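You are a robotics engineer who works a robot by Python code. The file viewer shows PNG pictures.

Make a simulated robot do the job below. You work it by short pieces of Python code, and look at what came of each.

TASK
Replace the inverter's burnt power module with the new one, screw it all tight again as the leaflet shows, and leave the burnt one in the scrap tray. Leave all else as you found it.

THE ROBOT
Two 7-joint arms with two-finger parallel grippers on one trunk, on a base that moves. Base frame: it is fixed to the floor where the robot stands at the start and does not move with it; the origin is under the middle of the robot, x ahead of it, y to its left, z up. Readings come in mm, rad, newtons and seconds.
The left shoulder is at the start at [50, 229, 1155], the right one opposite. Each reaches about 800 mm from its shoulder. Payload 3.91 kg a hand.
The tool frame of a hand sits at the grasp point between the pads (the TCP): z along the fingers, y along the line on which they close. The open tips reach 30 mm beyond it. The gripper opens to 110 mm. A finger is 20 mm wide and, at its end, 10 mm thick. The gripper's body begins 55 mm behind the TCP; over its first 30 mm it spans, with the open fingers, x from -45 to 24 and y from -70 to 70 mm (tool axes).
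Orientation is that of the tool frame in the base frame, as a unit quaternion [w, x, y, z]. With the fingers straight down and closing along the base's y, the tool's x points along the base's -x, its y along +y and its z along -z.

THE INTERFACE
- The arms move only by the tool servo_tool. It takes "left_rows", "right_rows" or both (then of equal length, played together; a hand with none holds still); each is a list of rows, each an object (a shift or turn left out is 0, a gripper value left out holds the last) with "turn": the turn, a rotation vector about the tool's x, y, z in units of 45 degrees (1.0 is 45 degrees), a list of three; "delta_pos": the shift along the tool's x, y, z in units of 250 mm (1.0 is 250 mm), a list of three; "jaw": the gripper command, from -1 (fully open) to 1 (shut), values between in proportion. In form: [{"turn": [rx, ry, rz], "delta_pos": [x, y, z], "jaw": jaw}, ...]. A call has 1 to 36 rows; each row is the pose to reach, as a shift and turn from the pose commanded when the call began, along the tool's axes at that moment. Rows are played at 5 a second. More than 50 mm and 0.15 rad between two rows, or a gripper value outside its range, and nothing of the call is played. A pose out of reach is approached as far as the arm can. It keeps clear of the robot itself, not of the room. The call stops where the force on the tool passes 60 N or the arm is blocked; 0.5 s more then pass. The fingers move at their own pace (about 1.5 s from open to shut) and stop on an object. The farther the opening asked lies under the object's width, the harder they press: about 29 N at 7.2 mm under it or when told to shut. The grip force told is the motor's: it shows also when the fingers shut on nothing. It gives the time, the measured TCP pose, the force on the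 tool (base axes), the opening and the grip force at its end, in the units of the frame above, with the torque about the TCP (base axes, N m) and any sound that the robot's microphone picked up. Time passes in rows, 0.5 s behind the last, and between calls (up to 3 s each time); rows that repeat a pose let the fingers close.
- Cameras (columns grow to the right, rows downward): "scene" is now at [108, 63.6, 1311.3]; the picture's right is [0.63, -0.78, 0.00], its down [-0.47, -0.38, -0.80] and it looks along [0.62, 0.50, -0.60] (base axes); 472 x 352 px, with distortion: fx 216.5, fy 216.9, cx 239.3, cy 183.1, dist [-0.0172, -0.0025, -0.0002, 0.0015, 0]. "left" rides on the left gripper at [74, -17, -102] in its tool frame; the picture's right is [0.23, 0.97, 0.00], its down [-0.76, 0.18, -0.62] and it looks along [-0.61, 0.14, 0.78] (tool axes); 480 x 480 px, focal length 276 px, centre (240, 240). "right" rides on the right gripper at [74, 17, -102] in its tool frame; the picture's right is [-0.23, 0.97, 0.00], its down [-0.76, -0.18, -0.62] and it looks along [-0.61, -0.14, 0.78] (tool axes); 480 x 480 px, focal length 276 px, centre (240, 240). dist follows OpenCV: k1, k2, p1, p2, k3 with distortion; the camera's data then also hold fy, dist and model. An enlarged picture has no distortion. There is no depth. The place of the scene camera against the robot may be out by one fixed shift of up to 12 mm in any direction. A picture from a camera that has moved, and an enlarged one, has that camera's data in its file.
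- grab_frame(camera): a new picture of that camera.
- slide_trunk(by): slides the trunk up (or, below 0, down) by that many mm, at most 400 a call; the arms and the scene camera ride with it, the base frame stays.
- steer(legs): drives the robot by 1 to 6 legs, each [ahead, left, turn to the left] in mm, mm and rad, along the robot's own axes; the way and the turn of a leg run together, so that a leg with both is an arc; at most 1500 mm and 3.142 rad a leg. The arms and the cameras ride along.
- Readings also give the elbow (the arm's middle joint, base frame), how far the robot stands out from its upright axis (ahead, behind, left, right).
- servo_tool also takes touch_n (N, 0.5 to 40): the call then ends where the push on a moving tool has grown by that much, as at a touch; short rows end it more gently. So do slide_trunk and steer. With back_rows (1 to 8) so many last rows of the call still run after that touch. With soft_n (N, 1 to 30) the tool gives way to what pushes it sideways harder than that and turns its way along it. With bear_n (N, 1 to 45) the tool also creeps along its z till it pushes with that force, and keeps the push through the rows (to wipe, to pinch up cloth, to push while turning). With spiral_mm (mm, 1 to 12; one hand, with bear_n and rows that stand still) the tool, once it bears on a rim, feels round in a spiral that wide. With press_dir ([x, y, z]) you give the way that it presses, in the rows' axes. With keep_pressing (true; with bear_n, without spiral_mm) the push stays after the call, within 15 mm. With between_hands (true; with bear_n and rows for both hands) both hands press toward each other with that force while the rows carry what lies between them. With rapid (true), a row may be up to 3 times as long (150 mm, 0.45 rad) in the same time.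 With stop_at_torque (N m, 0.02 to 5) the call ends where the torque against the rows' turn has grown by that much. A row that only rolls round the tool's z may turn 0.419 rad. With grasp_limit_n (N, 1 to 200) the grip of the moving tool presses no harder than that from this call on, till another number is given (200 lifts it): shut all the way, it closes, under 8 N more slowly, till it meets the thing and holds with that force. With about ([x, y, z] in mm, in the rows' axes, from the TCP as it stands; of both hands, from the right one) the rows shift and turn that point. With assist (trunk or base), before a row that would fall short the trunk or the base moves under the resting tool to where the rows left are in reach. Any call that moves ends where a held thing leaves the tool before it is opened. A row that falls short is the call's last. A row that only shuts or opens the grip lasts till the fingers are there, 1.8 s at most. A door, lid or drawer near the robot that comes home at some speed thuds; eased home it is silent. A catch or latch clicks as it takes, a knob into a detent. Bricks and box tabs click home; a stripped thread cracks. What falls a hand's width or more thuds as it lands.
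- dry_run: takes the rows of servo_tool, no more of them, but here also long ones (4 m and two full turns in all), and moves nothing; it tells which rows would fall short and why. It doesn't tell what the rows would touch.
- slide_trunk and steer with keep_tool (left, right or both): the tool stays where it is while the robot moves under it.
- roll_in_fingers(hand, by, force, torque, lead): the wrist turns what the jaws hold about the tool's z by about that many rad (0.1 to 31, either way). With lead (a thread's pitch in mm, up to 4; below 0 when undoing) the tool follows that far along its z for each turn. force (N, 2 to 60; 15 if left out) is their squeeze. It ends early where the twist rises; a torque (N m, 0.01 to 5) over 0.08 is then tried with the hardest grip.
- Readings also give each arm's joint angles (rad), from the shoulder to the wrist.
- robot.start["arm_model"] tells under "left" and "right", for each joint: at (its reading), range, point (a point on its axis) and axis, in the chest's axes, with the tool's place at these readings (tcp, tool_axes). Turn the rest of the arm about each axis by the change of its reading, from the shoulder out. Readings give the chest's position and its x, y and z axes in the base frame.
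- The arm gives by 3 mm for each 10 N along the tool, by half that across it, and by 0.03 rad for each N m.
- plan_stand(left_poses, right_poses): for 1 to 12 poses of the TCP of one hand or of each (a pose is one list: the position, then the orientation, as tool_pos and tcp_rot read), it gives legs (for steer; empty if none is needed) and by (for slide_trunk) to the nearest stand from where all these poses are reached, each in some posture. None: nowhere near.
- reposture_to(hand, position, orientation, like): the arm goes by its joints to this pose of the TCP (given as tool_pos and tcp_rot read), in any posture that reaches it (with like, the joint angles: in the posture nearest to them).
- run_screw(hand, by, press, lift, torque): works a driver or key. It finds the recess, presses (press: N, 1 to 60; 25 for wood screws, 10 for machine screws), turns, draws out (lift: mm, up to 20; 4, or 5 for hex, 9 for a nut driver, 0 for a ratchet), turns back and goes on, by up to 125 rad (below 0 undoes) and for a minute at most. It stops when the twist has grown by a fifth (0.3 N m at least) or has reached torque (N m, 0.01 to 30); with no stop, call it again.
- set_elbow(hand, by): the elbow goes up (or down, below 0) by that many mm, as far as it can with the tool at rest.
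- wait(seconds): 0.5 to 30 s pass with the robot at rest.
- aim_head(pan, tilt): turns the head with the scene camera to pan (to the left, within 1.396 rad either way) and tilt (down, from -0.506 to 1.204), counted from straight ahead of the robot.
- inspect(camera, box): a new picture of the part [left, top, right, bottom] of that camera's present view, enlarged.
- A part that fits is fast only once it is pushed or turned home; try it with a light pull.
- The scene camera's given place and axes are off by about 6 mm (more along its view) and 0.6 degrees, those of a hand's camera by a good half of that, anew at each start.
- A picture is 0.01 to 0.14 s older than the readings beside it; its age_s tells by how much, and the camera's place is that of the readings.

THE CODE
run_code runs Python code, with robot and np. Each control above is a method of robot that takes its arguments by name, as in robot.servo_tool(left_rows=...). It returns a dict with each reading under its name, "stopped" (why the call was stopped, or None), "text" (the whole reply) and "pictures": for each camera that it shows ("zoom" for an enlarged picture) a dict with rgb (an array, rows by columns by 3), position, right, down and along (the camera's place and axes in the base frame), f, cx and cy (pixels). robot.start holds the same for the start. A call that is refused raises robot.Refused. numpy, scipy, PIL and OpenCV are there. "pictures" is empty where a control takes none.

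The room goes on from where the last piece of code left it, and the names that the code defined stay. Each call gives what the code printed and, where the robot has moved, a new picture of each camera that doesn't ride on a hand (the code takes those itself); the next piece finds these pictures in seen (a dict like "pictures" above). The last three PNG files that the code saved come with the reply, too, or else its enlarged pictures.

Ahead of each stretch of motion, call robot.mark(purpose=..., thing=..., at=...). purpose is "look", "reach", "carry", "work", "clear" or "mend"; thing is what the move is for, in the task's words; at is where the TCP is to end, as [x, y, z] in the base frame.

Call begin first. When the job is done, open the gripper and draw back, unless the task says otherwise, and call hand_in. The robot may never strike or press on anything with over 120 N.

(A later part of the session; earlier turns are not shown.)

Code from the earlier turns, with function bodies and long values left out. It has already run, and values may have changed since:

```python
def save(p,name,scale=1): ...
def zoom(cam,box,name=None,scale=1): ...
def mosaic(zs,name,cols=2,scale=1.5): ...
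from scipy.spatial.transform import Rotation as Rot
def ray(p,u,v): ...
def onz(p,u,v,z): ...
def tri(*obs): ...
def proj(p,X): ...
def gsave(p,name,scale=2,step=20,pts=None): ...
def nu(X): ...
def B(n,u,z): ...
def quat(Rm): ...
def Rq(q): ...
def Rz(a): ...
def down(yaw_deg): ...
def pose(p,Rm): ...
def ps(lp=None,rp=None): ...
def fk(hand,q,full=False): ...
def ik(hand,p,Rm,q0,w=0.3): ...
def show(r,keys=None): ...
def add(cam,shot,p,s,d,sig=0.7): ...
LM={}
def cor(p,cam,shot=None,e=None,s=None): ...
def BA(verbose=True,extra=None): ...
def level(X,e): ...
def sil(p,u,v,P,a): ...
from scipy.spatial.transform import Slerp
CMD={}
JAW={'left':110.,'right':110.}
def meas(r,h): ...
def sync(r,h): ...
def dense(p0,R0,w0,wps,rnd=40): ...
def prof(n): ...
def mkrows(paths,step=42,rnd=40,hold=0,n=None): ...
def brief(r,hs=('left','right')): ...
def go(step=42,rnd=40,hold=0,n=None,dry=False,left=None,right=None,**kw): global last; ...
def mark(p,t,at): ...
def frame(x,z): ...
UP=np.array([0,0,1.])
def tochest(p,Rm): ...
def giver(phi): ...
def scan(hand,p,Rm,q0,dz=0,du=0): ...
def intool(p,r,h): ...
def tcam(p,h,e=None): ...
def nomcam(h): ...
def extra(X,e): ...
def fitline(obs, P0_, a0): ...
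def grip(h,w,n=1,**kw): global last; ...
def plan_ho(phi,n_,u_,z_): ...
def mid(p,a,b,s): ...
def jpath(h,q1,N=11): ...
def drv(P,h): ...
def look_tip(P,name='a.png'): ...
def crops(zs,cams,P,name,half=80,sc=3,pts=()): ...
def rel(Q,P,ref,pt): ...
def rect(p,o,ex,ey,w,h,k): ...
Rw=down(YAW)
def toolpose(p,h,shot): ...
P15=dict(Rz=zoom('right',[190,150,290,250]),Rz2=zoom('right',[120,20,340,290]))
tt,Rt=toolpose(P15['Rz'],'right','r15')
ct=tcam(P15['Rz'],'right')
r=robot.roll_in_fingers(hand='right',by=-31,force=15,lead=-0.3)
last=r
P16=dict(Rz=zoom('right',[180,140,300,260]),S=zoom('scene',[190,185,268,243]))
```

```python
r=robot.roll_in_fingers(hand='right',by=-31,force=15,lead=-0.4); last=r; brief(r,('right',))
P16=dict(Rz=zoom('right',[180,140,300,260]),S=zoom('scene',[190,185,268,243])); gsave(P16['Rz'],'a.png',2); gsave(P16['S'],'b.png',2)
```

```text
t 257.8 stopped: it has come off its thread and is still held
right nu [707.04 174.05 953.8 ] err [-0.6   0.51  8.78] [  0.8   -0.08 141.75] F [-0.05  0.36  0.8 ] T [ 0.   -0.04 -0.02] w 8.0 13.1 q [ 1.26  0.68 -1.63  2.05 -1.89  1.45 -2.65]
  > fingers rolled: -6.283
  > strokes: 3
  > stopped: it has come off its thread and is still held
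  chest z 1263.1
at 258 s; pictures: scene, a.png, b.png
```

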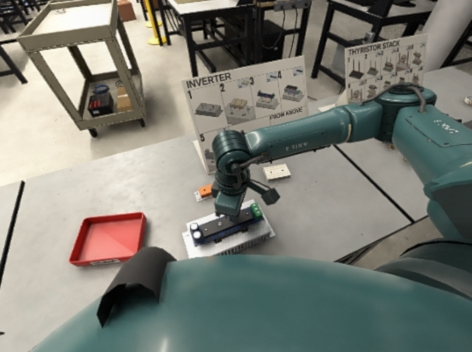

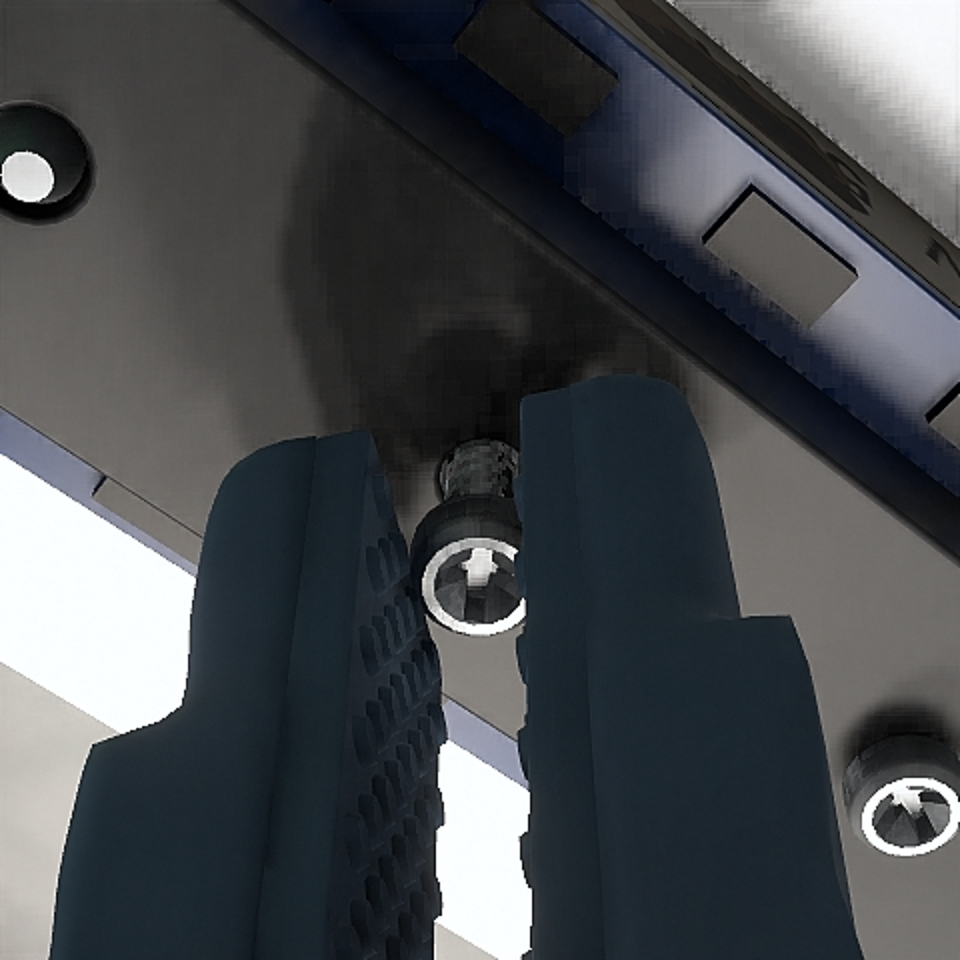

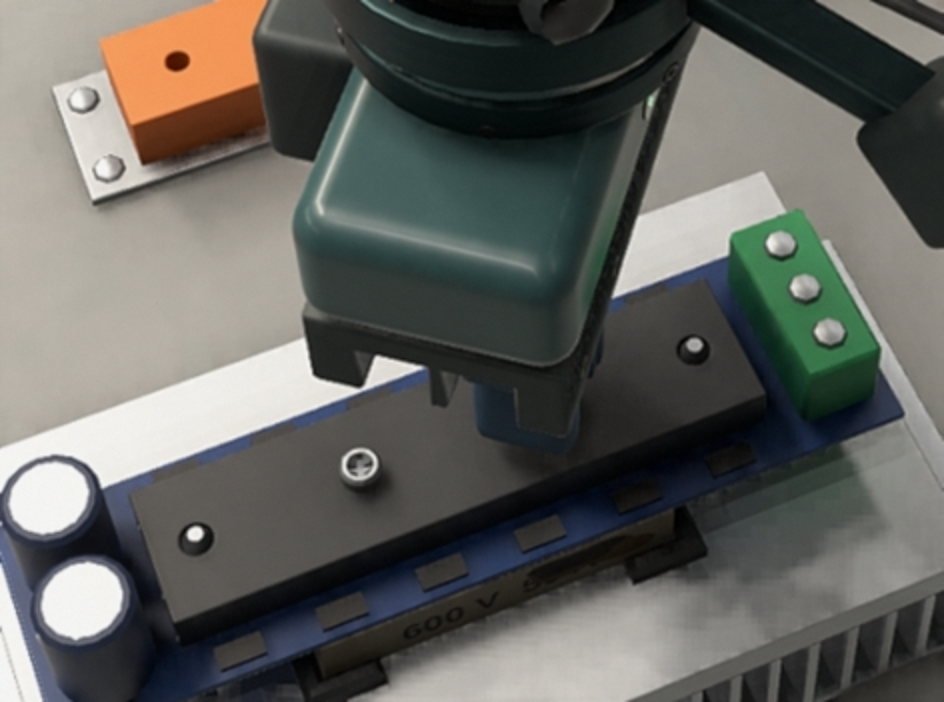

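```python
sync(last,'right'); JAW['right']=0.
p0,R0=CMD['right']
mark('carry','right screw (to the screw block)',LM['hR']+UP*50)
go(right=[(p0+UP*38,None)],step=12)
p1=CMD['right'][0]
sl=Slerp([0,1],Rot.from_matrix([R0,Rw]))
pH=LM['hR']+UP*(61+7)
rw=[(B(790,173,995),sl(0.6).as_matrix()),(pH+UP*28,Rw),(pH,Rw)]
go(right=rw,step=44,rnd=25)
P17=dict(Rz=zoom('right',[170,100,300,250]),S=zoom('scene',[175,160,253,218])); gsave(P17['Rz'],'a.png',2.5); gsave(P17['S'],'b.png',3)
```

```text
t 259.1 stopped: None
right nu [706.24 173.32 990.9 ] err [-0.8  -0.72 -0.9 ] [0. 0. 0.] F [-0.35 -0.27  0.6 ] T [ 0.01 -0.   -0.01] w 8.0 13.5 q [ 1.33  0.69 -1.58  2.09 -1.81  1.52 -2.63]
  > right joints allow a turn about the tool's z of: [5.76, -0.349]
  chest z 1263.1
t 263.7 stopped: None
right nu [867.94 172.07 930.2 ] err [ 0.16 -0.39 -0.77] [-0.28 -0.23  0.21] F [-0.4  -0.36  0.  ] T [-0.01 -0.02  0.01] w 8.0 13.3 q [ 1.18  0.42 -1.42  1.33 -1.92  1.48 -0.67]
  > right joints allow a turn about the tool's z of: [4.014, -2.269]
  chest z 1263.1
at 264 s; pictures: scene, a.png, b.png
```

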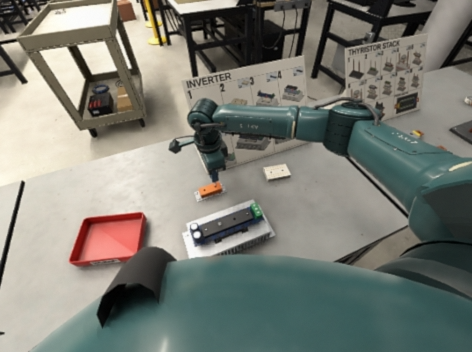

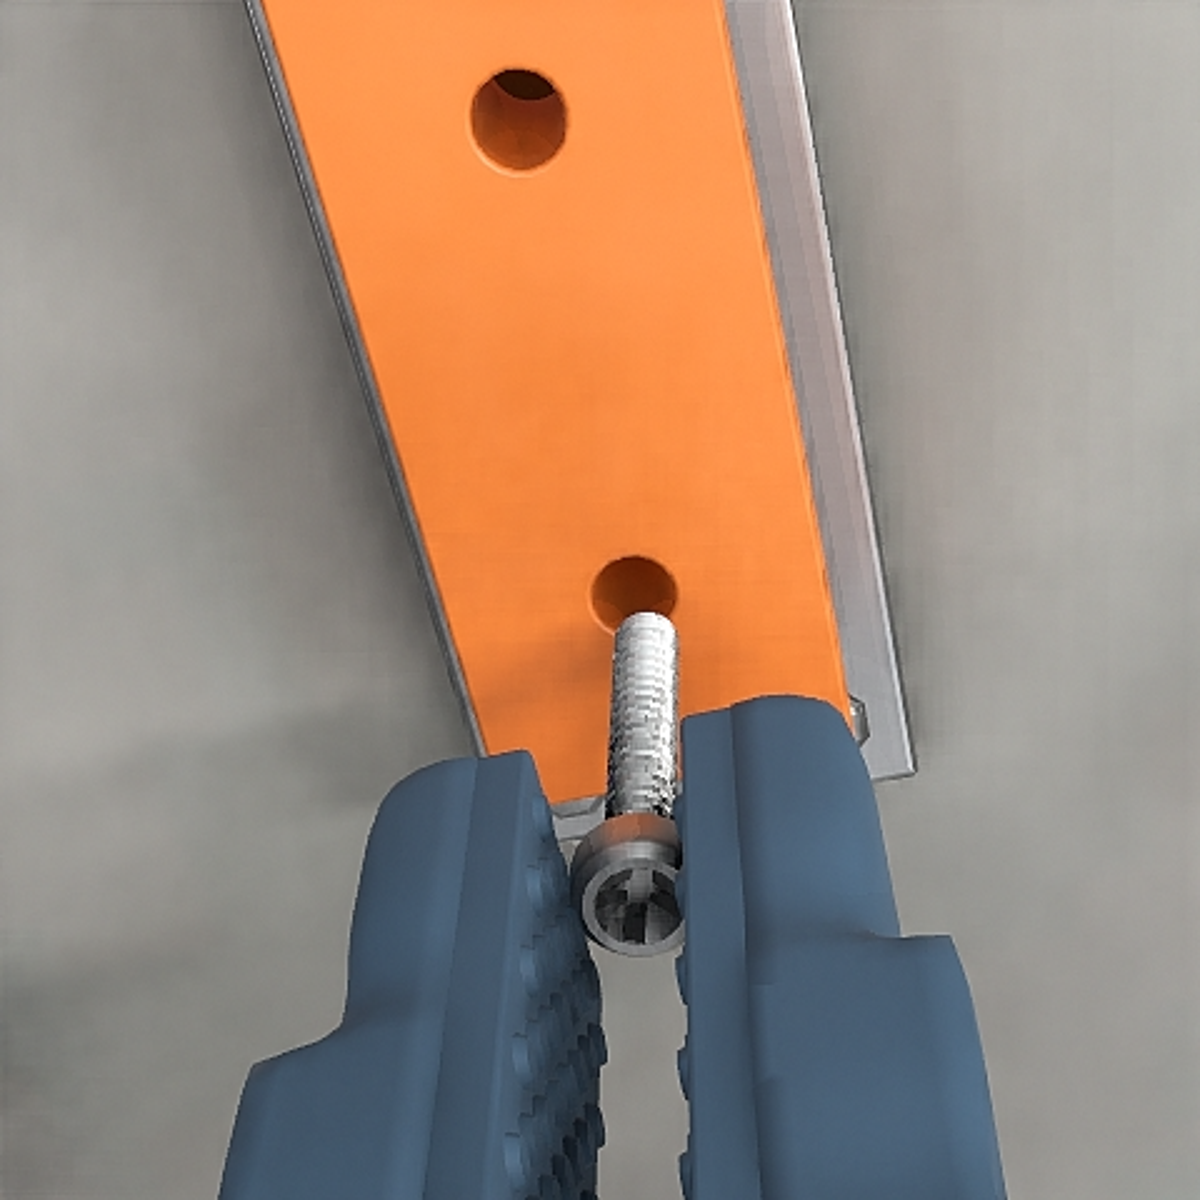

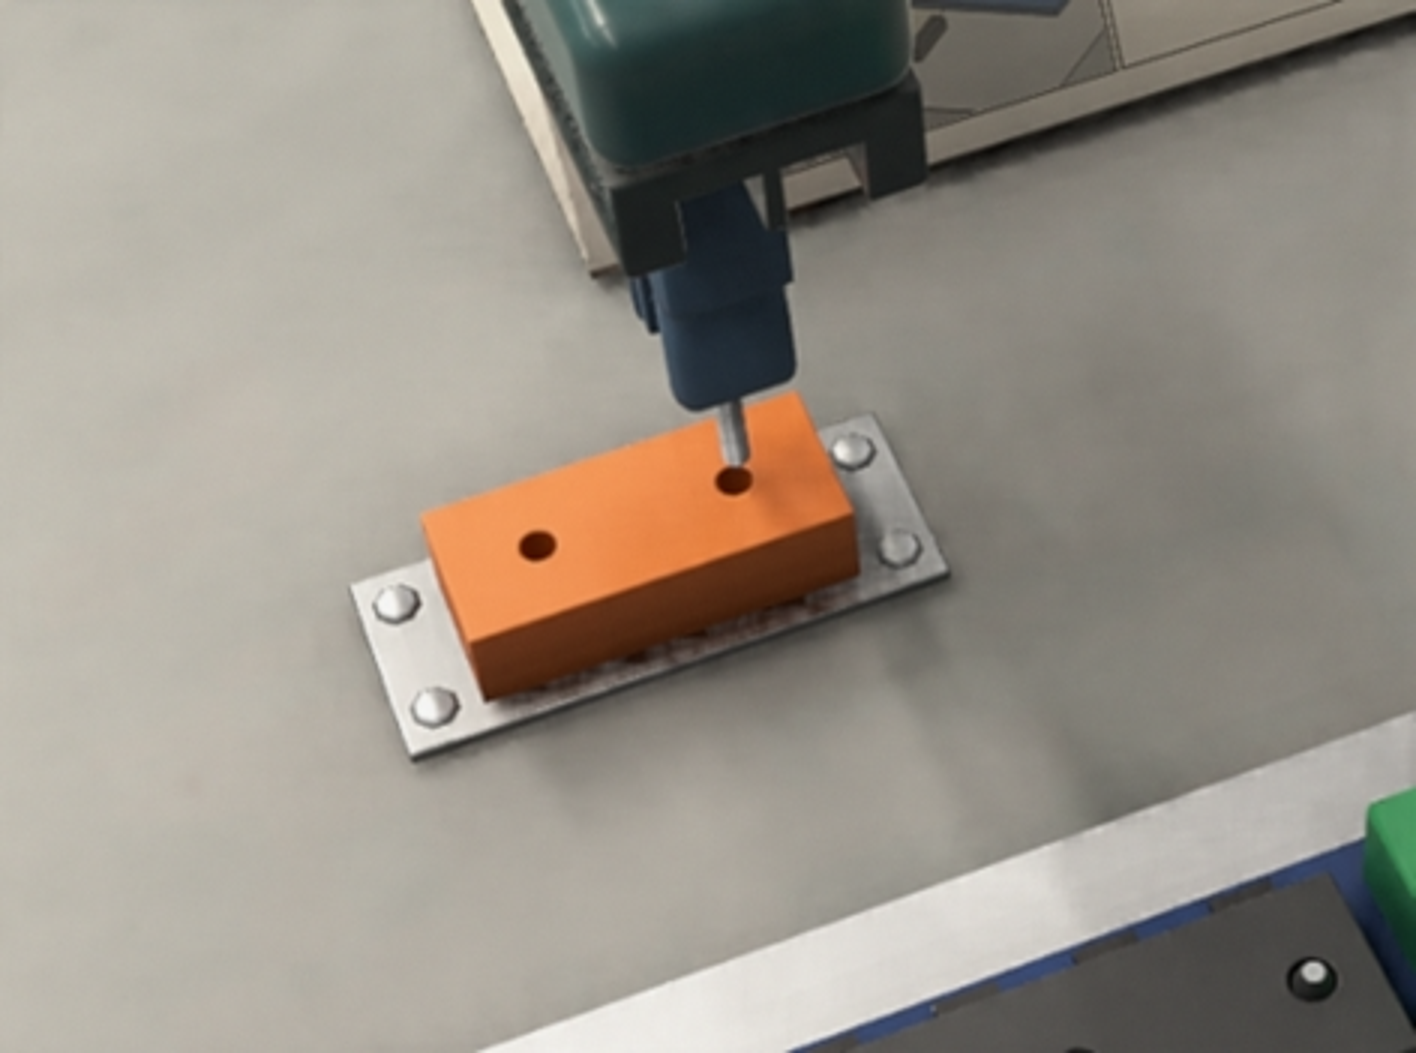

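```python
add('right','r17',P17['Rz'],2.5,dict(hL=(519,122),hR=(634,597),plBR=(915,771)),0.8)
add('scene','s17',P17['S'],3,dict(hL=(537,545),hR=(734,480),plBR=(873,414),plFL=(412,757),plFR=(949,571),plBL=(349,587),pinR=(1313,971)))
names,sds=BA(extra=extra,verbose=False)
cR=cor(P17['Rz'],'right','r17'); cS=cor(P17['S'],'scene','s17')
T,e=tri((cR,646/2.5,640/2.5),(cS,737/3,456/3)); print('tip-hole',nu(T-LM['hR']),e)
tt,Rt=toolpose(P17['Rz'],'right','r17'); print('tcp',nu(tt),'tip in tool',Rt.T@(T-tt),'hole in tool',Rt.T@(LM['hR']-tt),nu(LM['hR']))
ct=tcam(P17['Rz'],'right'); print('head',onz(ct,637/2.5,909/2.5,23),onz(ct,637/2.5,909/2.5,24))
```

```text
tip-hole [ 0.67 -1.4   5.22] [0.09, 0.09]
tcp [868.07 172.09 929.76] tip in tool [-0.89  0.23 61.63] hole in tool [ 0.52 -0.48 66.84] [867.82 172.38 862.92]
head [-0.44 -0.21 23.  ] [-1.07 -0.36 24.  ]
at 264 s; pictures: none, as the robot has not moved
```

```python
CMD['right']=(tt.copy(),Rt.copy())
d=LM['hR']-T; d[2]=0
go(right=[(tt+d-UP*2.5,None),(tt+d-UP*30,None)],n=10,rnd=0,touch_n=2.0)
print('went down',tt[2]-meas(last,'right')[0][2])
P18=dict(Rz=zoom('right',[170,100,300,250]),S=zoom('scene',[175,160,253,218])); mosaic([P18['Rz'],P18['S']],'a.png',2,1.6)
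```

```text
t 266.0 stopped: stopped in row 9 (right hand): the force on the tool changed by as much as was asked; the commanded pose now lies on the row's line, as far along as the tool got
right nu [867.06 174.16 905.6 ] err [-0.34  0.67  5.84] [-0.25 -0.07  0.17] F [-0.62 -0.59  1.  ] T [0.04 0.01 0.  ] w 8.0 13.5 q [ 1.15  0.4  -1.44  1.29 -1.94  1.44 -0.68]
  > right joints allow a turn about the tool's z of: [4.014, -2.269]
  > stopped in row 9 (right hand): the force on the tool changed by as much as was asked; the commanded pose now lies on the row's line, as far along as the tool got
  chest z 1263.1
went down 24.159041760076548
at 266 s; pictures: scene, a.png
```

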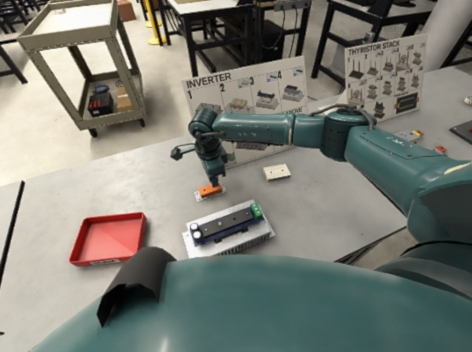

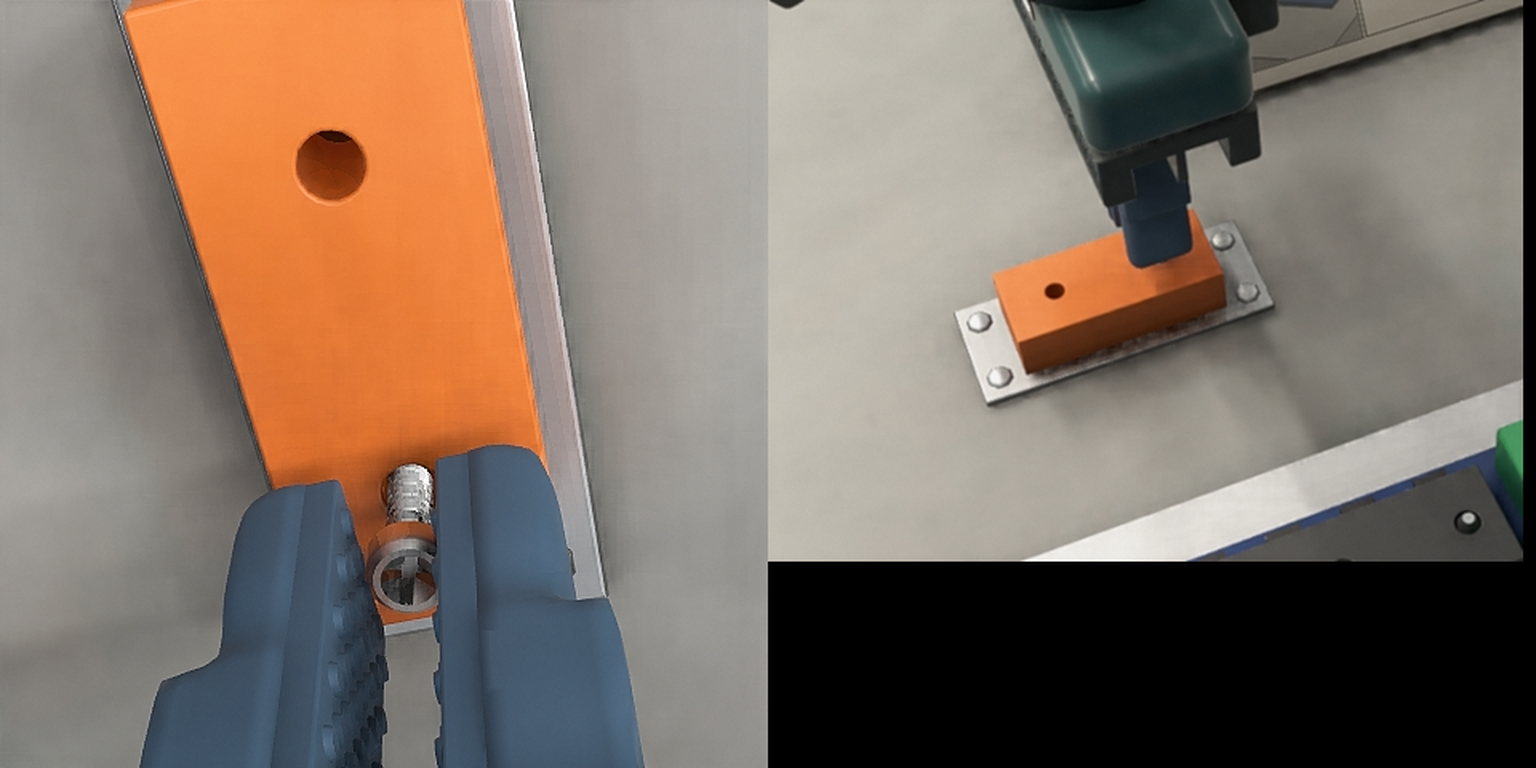

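```python
HOLD={'R':meas(last,'right')[0].copy()}
mark('clear','right screw',CMD['right'][0]+UP*20)
grip('right',17)
CMD['right']=(CMD['right'][0],Rt.copy())
p0=CMD['right'][0]
preL=LM['scL']+UP*(28+9)
mark('reach','left screw',LM['scL']+UP*25)
go(right=[(p0+UP*50,Rw),(B(770,200,985),Rw),(preL+UP*20,Rw),(preL,Rw)],step=36,rnd=25)
P19=dict(Rz=zoom('right',[190,130,290,230]),Rz2=zoom('right',[100,10,360,310]),S=zoom('scene',[175,160,253,218])); gsave(P19['Rz'],'a.png',2);gsave(P19['Rz2'],'b.png',3); gsave(P19['S'],'c.png',2)
```

```text
t 266.9 stopped: None
right nu [867.06 174.16 905.5 ] err [ 0.   0.  -0.1] [0. 0. 0.] F [ 0.09 -0.04  1.2 ] T [-0.02 -0.02 -0.01] w 17.1 0.1 q [ 1.15  0.4  -1.44  1.29 -1.94  1.44 -0.68]
  > right joints allow a turn about the tool's z of: [4.014, -2.269]
  chest z 1263.1
t 269.4 stopped: None
right nu [709.03 214.77 957.5 ] err [0.38 0.77 0.93] [-0.13  0.22 -0.36] F [-0.1   1.16 -0.2 ] T [0.04 0.04 0.  ] w 17.1 0.1 q [ 1.12  0.53 -1.46  1.99 -1.97  1.61 -0.14]
  > right joints allow a turn about the tool's z of: [3.316, -2.967]
  chest z 1263.1
at 269 s; pictures: scene, a.png, b.png, c.png
```

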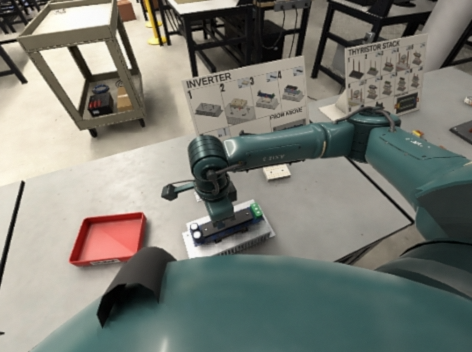

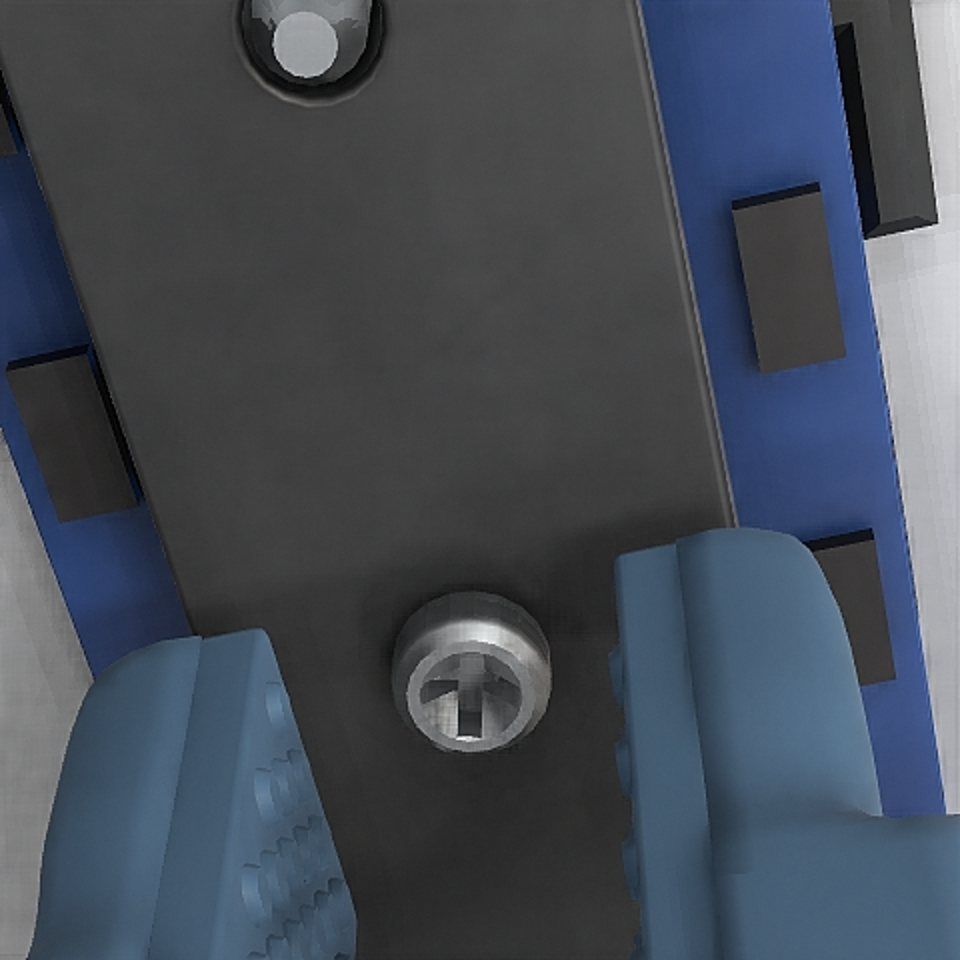

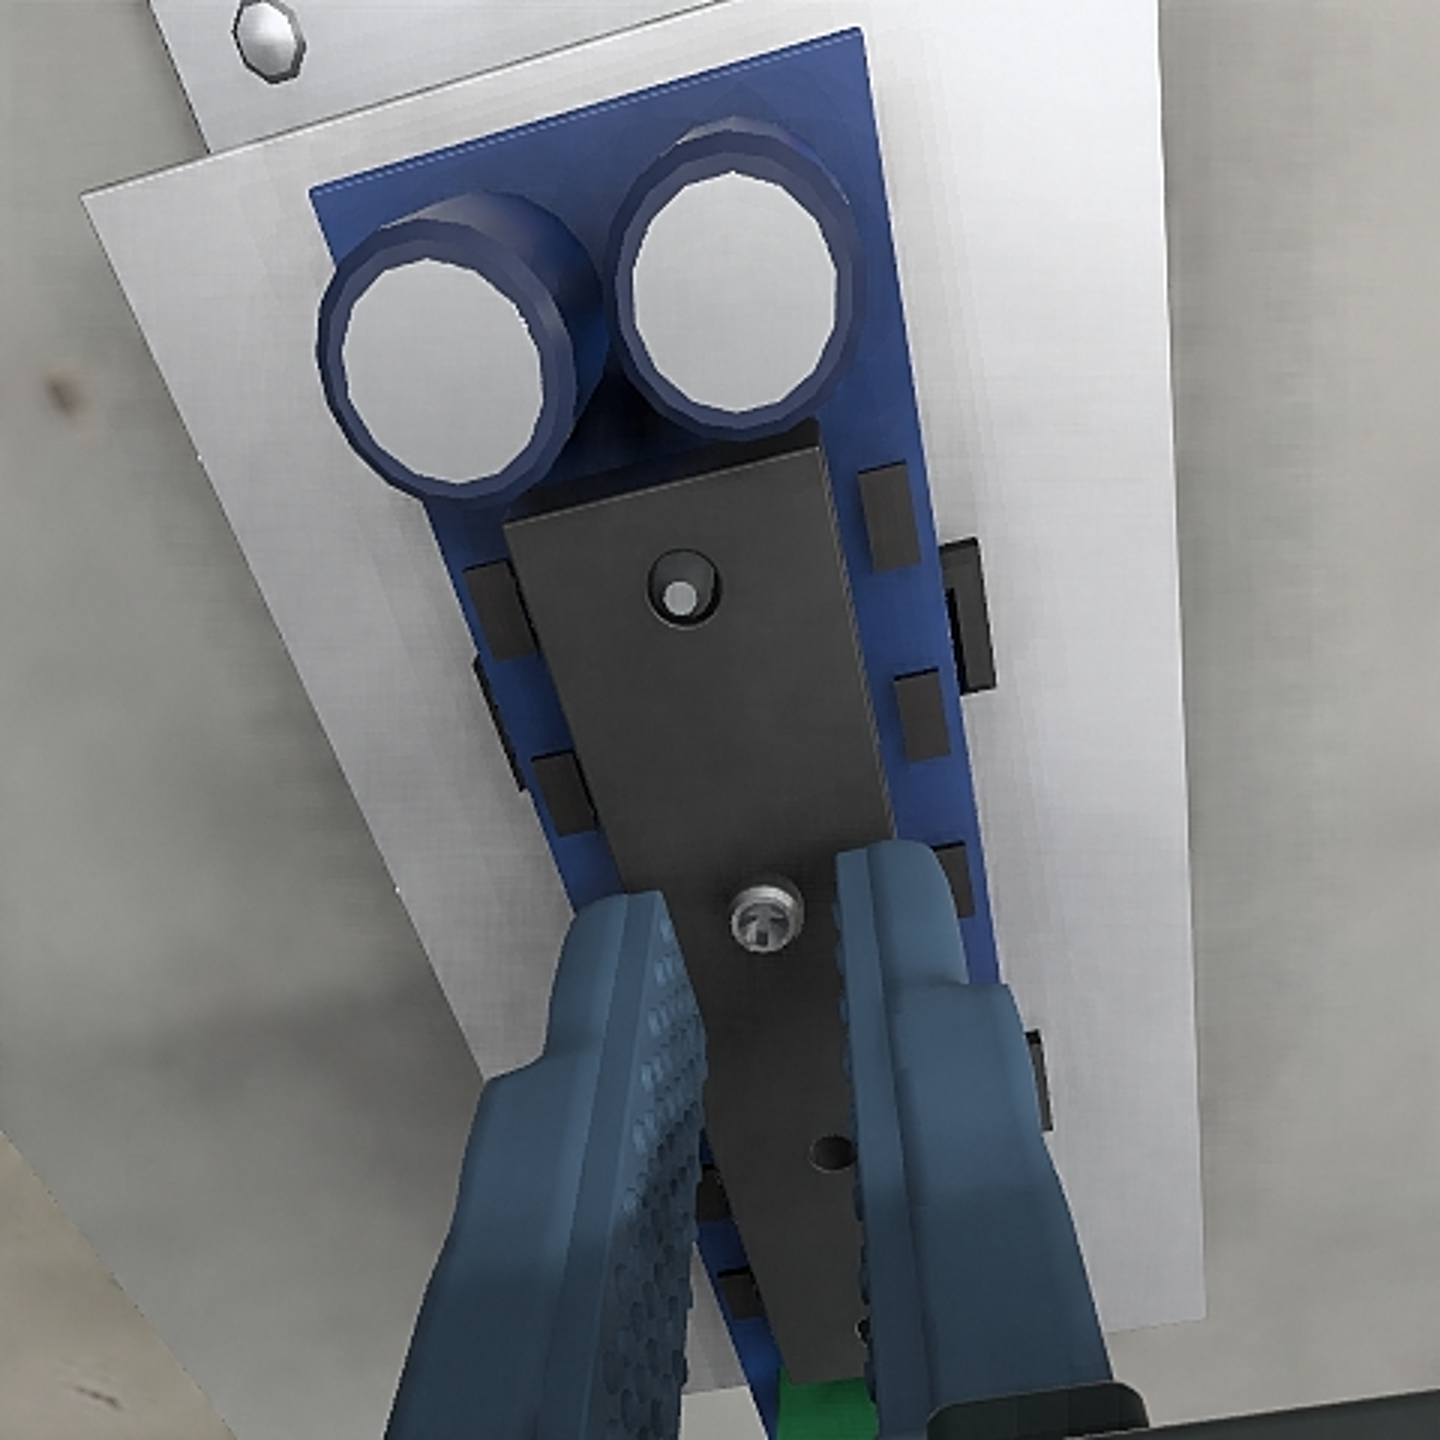

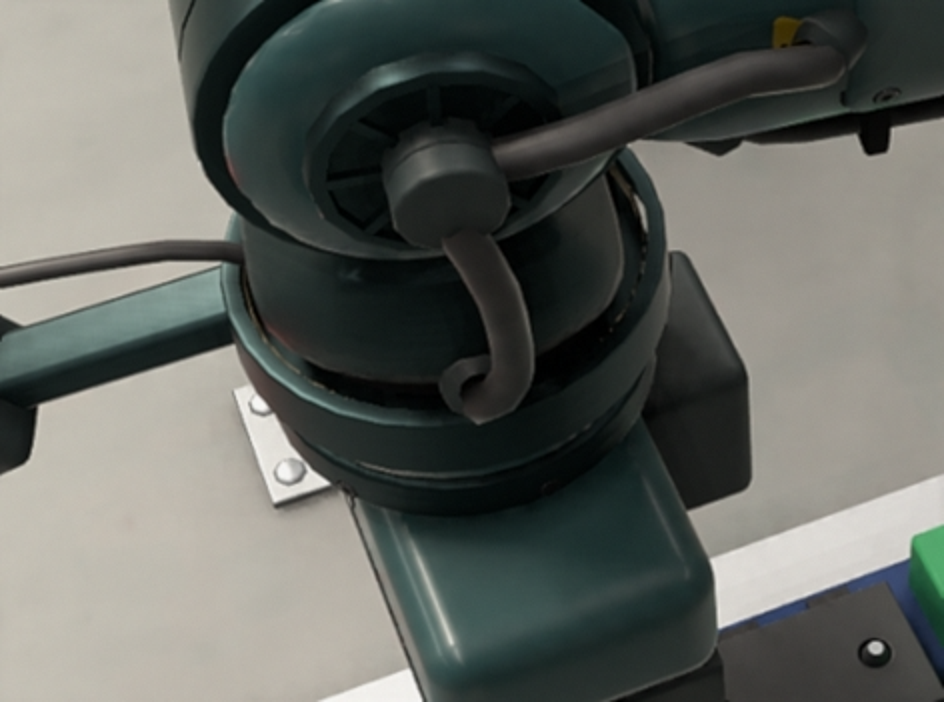

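```python
add('right','r19',P19['Rz2'],3,dict(pinL=(679,598),scL2=(764,924),hsFL=(81,196),hsBR=(1205,1317),brBL=(976,538),brBL2=(996,687),boltFL=(269,40)))
add('right','r19',P19['Rz'],2,dict(scL2=(469,695),pinL=(305,44),brBL2=(937,222)),1.0)
names,sds=BA(extra=extra,verbose=False)
tt,Rt=toolpose(P19['Rz'],'right','r19'); print('tcp',nu(tt),nu(meas(last,'right')[0]),'screw in tool',Rt.T@(LM['scL2']-tt),Rt.T@(LM['scL']-tt),np.degrees(nu(Rt[:,2])),nu(LM['scL2']))
ct=tcam(P19['Rz'],'right'); hd=onz(ct,469/2,695/2,tt[2]-921.2); print(hd)
CMD['right']=(tt.copy(),Rt.copy())
tg=tt+Rt@hd; tg[2]=945.2
Rv=frame(Rt[:,0]-UP*Rt[2,0],-UP)
go(right=[(tg,Rv,17)],n=4,touch_n=2.5)
mark('work','left screw (spin out)',tg)
r=robot.roll_in_fingers(hand='right',by=-31,force=15,lead=-0.4); last=r; brief(r,('right',))
P20=dict(Rz=zoom('right',[180,140,300,260])); gsave(P20['Rz'],'a.png',2)
```

```text
tcp [709.4  214.74 956.72] [709.03 214.77 957.5 ] screw in tool [-1.31 -0.86 35.86] [-0.79 -0.6  37.04] [ -0.18  -0.01 -57.3 ] [708.39 213.45 920.85]
[-1.09 -0.86 35.52]
t 270.5 stopped: None
right nu [707.25 213.41 947.4 ] err [-1.15 -0.27  2.2 ] [-0.13  0.22  0.07] F [ 0.45 -0.44 -0.1 ] T [ 0.01 -0.    0.02] w 17.1 0.1 q [ 1.1   0.54 -1.48  1.98 -1.99  1.59 -0.15]
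  > right joints allow a turn about the tool's z of: [3.316, -2.967]
  chest z 1263.1
t 335.5 stopped: it has come off its thread and is still held
right nu [707.87 214.44 954.8 ] err [-0.53  0.77  9.6 ] [  1.25   0.5  151.27] F [ 1.34 -0.21 -0.7 ] T [ 0.01 -0.    0.  ] w 7.6 22.0 q [ 1.34  0.54 -1.71  1.98 -1.84  1.41 -2.72]
  > fingers rolled: -18.326
  > strokes: 7
  > stopped: it has come off its thread and is still held
  chest z 1263.1
at 336 s; pictures: scene, a.png
```

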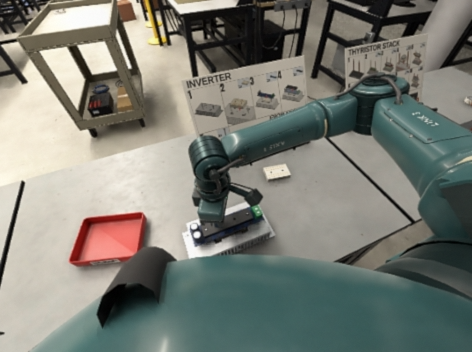

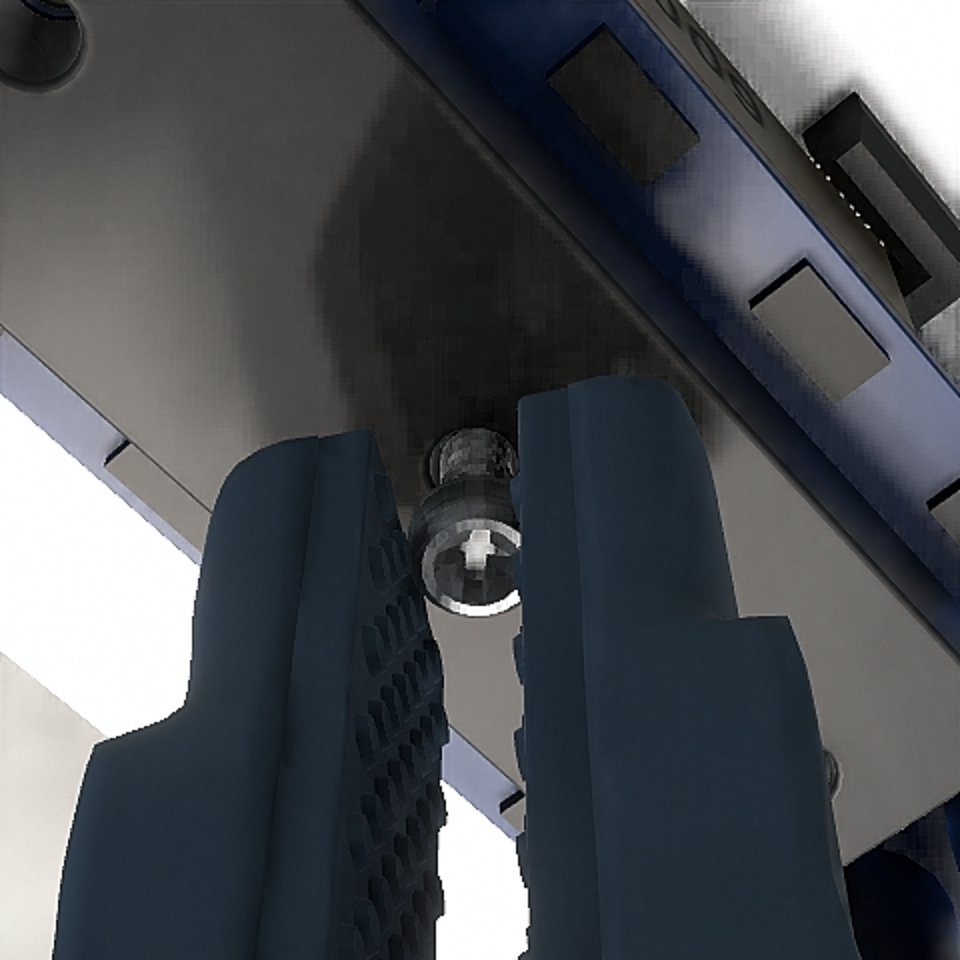

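```python
sync(last,'right'); JAW['right']=0.
p0,R0=CMD['right']
mark('carry','left screw (to the screw block)',LM['hL']+UP*43)
go(right=[(p0+UP*38,None)],step=12)
sl=Slerp([0,1],Rot.from_matrix([R0,Rw]))
pH=LM['hL']+UP*(62+7)
go(right=[(B(790,210,995),sl(0.6).as_matrix()),(pH+UP*28,Rw),(pH,Rw)],step=44,rnd=25)
P21=dict(Rz=zoom('right',[160,130,310,280]),S=zoom('scene',[175,160,253,218])); gsave(P21['Rz'],'a.png',2.5); gsave(P21['S'],'b.png',3)
```

```text
t 336.6 stopped: None
right nu [708.32 214.22 991.5 ] err [ 0.45 -0.22 -1.3 ] [ 0.08 -0.08 -0.  ] F [ 0.71  0.1  -0.2 ] T [0.01 0.02 0.  ] w 7.6 22.8 q [ 1.4   0.55 -1.66  2.02 -1.76  1.47 -2.71]
  > right joints allow a turn about the tool's z of: [5.934, -0.175]
  chest z 1263.1
t 341.7 stopped: None
right nu [868.68 207.94 931.9 ] err [ 0.07 -0.43 -0.18] [-0.16 -0.03  0.11] F [-0.53 -0.19  0.6 ] T [0.01 0.04 0.02] w 7.6 22.4 q [ 1.24  0.33 -1.51  1.28 -1.86  1.44 -0.62]
  > right joints allow a turn about the tool's z of: [4.014, -2.269]
  chest z 1263.1
at 342 s; pictures: scene, a.png, b.png
```

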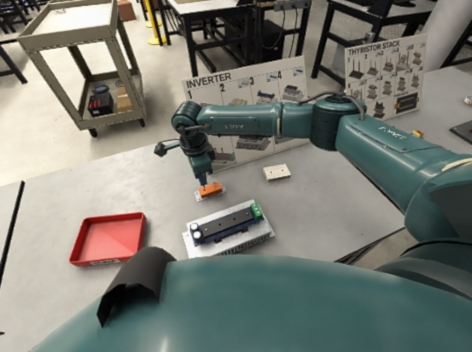

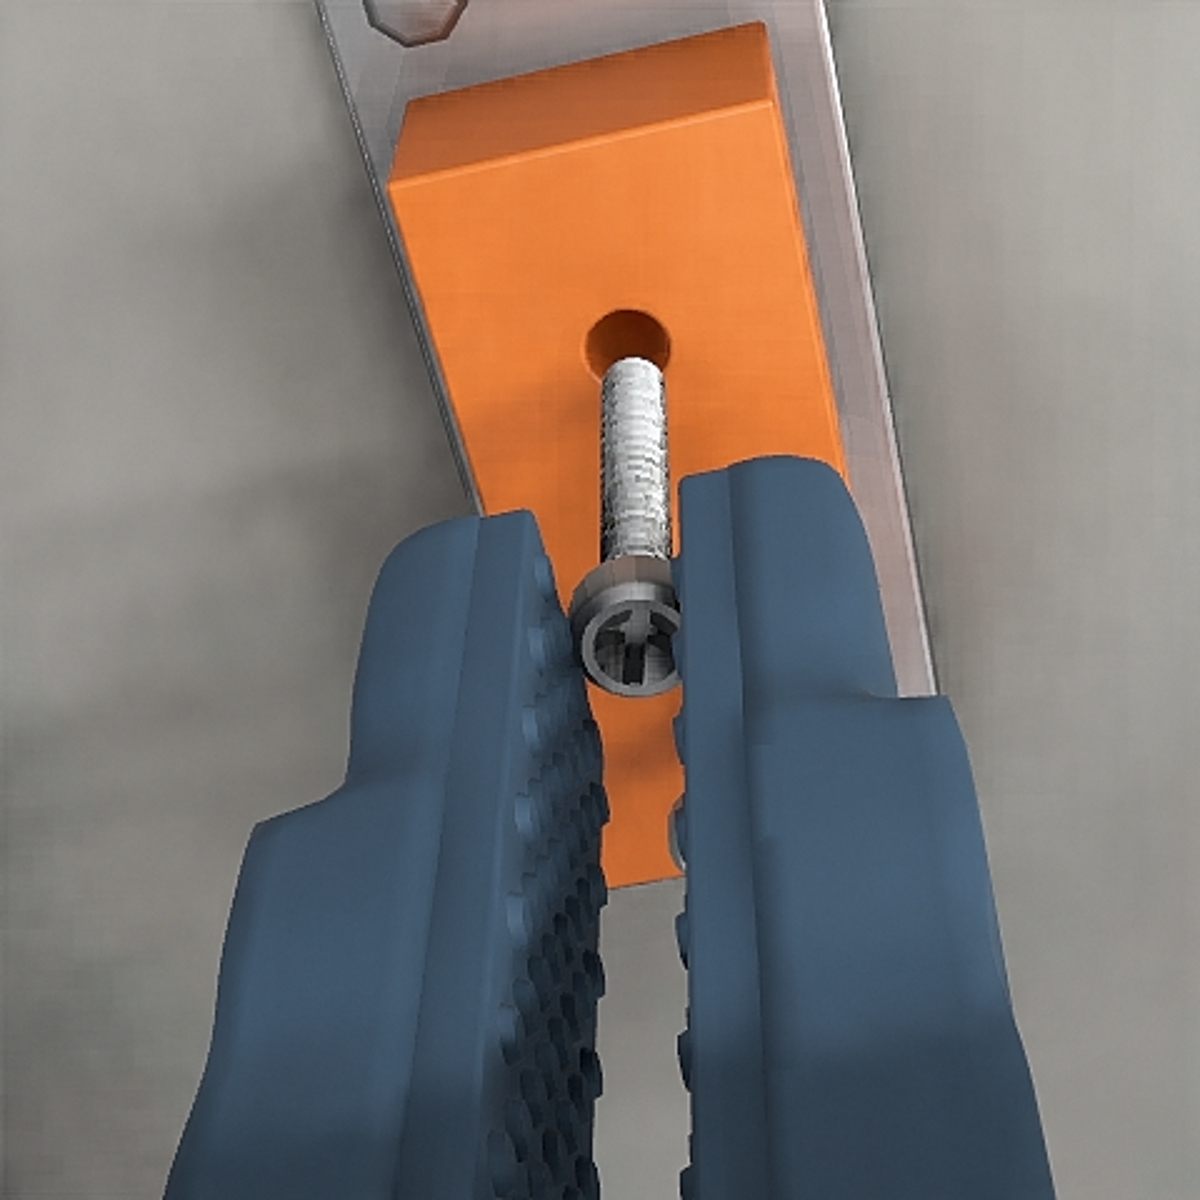

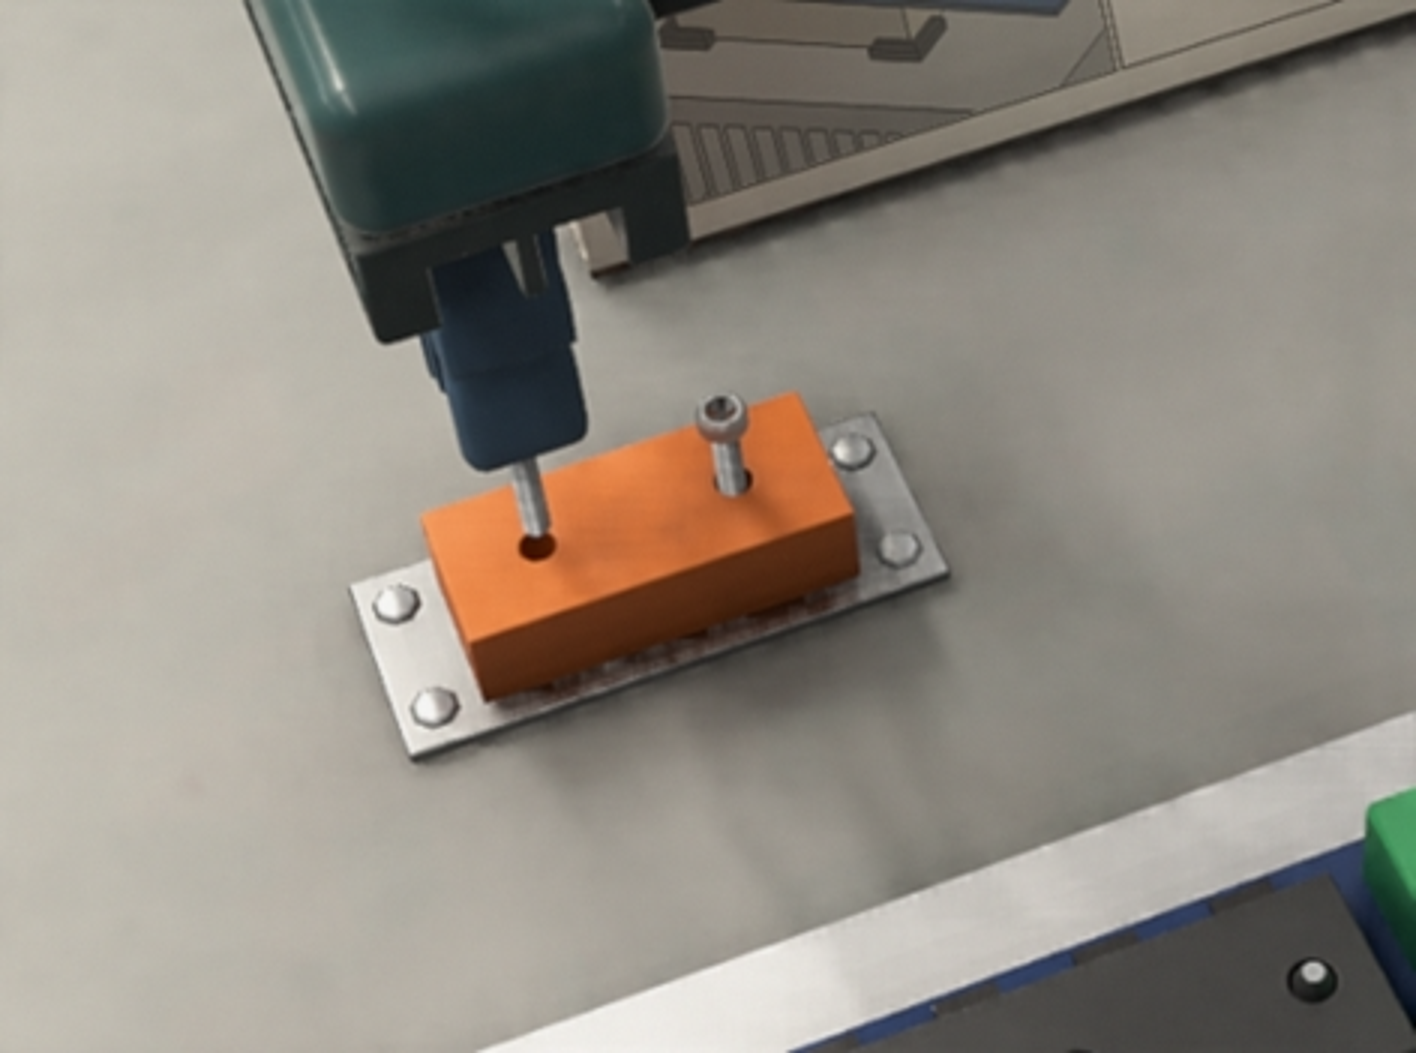

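```python
Q=[cor(P21['Rz'],'right'),cor(P21['S'],'scene')]
d,e=rel(Q,LM['hL'],[(627/2.5,349/2.5),(537/3,546/3)],[(632/2.5,385/2.5),(537/3,526/3)]); print(nu(d),e)
p0=CMD['right'][0].copy(); dd=-d.copy(); dd[2]=0
go(right=[(p0+dd-UP*2.5,None),(p0+dd-UP*(d[2]+23),None)],n=9,rnd=0,touch_n=2.0)
dz=p0[2]-meas(last,'right')[0][2]; print('went down',dz)
if dz>d[2]+16:
    HOLD['L']=meas(last,'right')[0].copy()
    mark('clear','left screw',CMD['right'][0]+UP*20)
    grip('right',17)
    CMD['right']=(CMD['right'][0],Rw); p0=CMD['right'][0]
    CEN=(LM['pinL']+LM['pinR'])/2
    preB=np.r_[CEN[:2],915.5+29+12]
    mark('reach','pressure bar',np.r_[CEN[:2],936])
    go(right=[(p0+UP*50,Rw,17),(B(770,197,985),Rw,40),(preB+UP*15,Rw,46),(preB,Rw,46)],step=36,rnd=25)
    P22=dict(Rz=zoom('right',[90,0,390,320])); gsave(P22['Rz'],'a.png',3)
```

```text
[ 0.24 -0.79  4.98] [0.02, 0.02]
t 343.9 stopped: stopped in row 9 (right hand): the force on the tool changed by as much as was asked; the commanded pose now lies on the row's line, as far along as the tool got
right nu [869.65 209.7  908.8 ] err [1.28 0.53 4.71] [-0.06 -0.1   0.21] F [0.04 0.09 0.8 ] T [-0.01  0.02  0.01] w 7.6 22.0 q [ 1.21  0.31 -1.52  1.23 -1.88  1.4  -0.63]
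  > right joints allow a turn about the tool's z of: [4.014, -2.269]
  > stopped in row 9 (right hand): the force on the tool changed by as much as was asked; the commanded pose now lies on the row's line, as far along as the tool got
  chest z 1263.1
went down 23.278017927706287
t 344.6 stopped: None
right nu [869.65 209.48 908.7 ] err [ 0.   -0.22 -0.1 ] [-0.06 -0.1  -0.  ] F [0.04 0.09 0.1 ] T [-0.01  0.    0.01] w 17.0 0.1 q [ 1.21  0.31 -1.52  1.23 -1.88  1.4  -0.63]
  > right joints allow a turn about the tool's z of: [4.014, -2.269]
  chest z 1263.1
t 347.1 stopped: None
right nu [707.45 192.97 954.9 ] err [-0.6  -0.87 -1.6 ] [-0.06 -0.1   0.21] F [-0.05  0.13 -0.2 ] T [-0.03 -0.02  0.02] w 46.2 0.0 q [ 1.19  0.61 -1.55  2.02 -1.94  1.53 -0.15]
  > right joints allow a turn about the tool's z of: [3.491, -2.967]
  chest z 1263.1
at 347 s; pictures: scene, a.png
```

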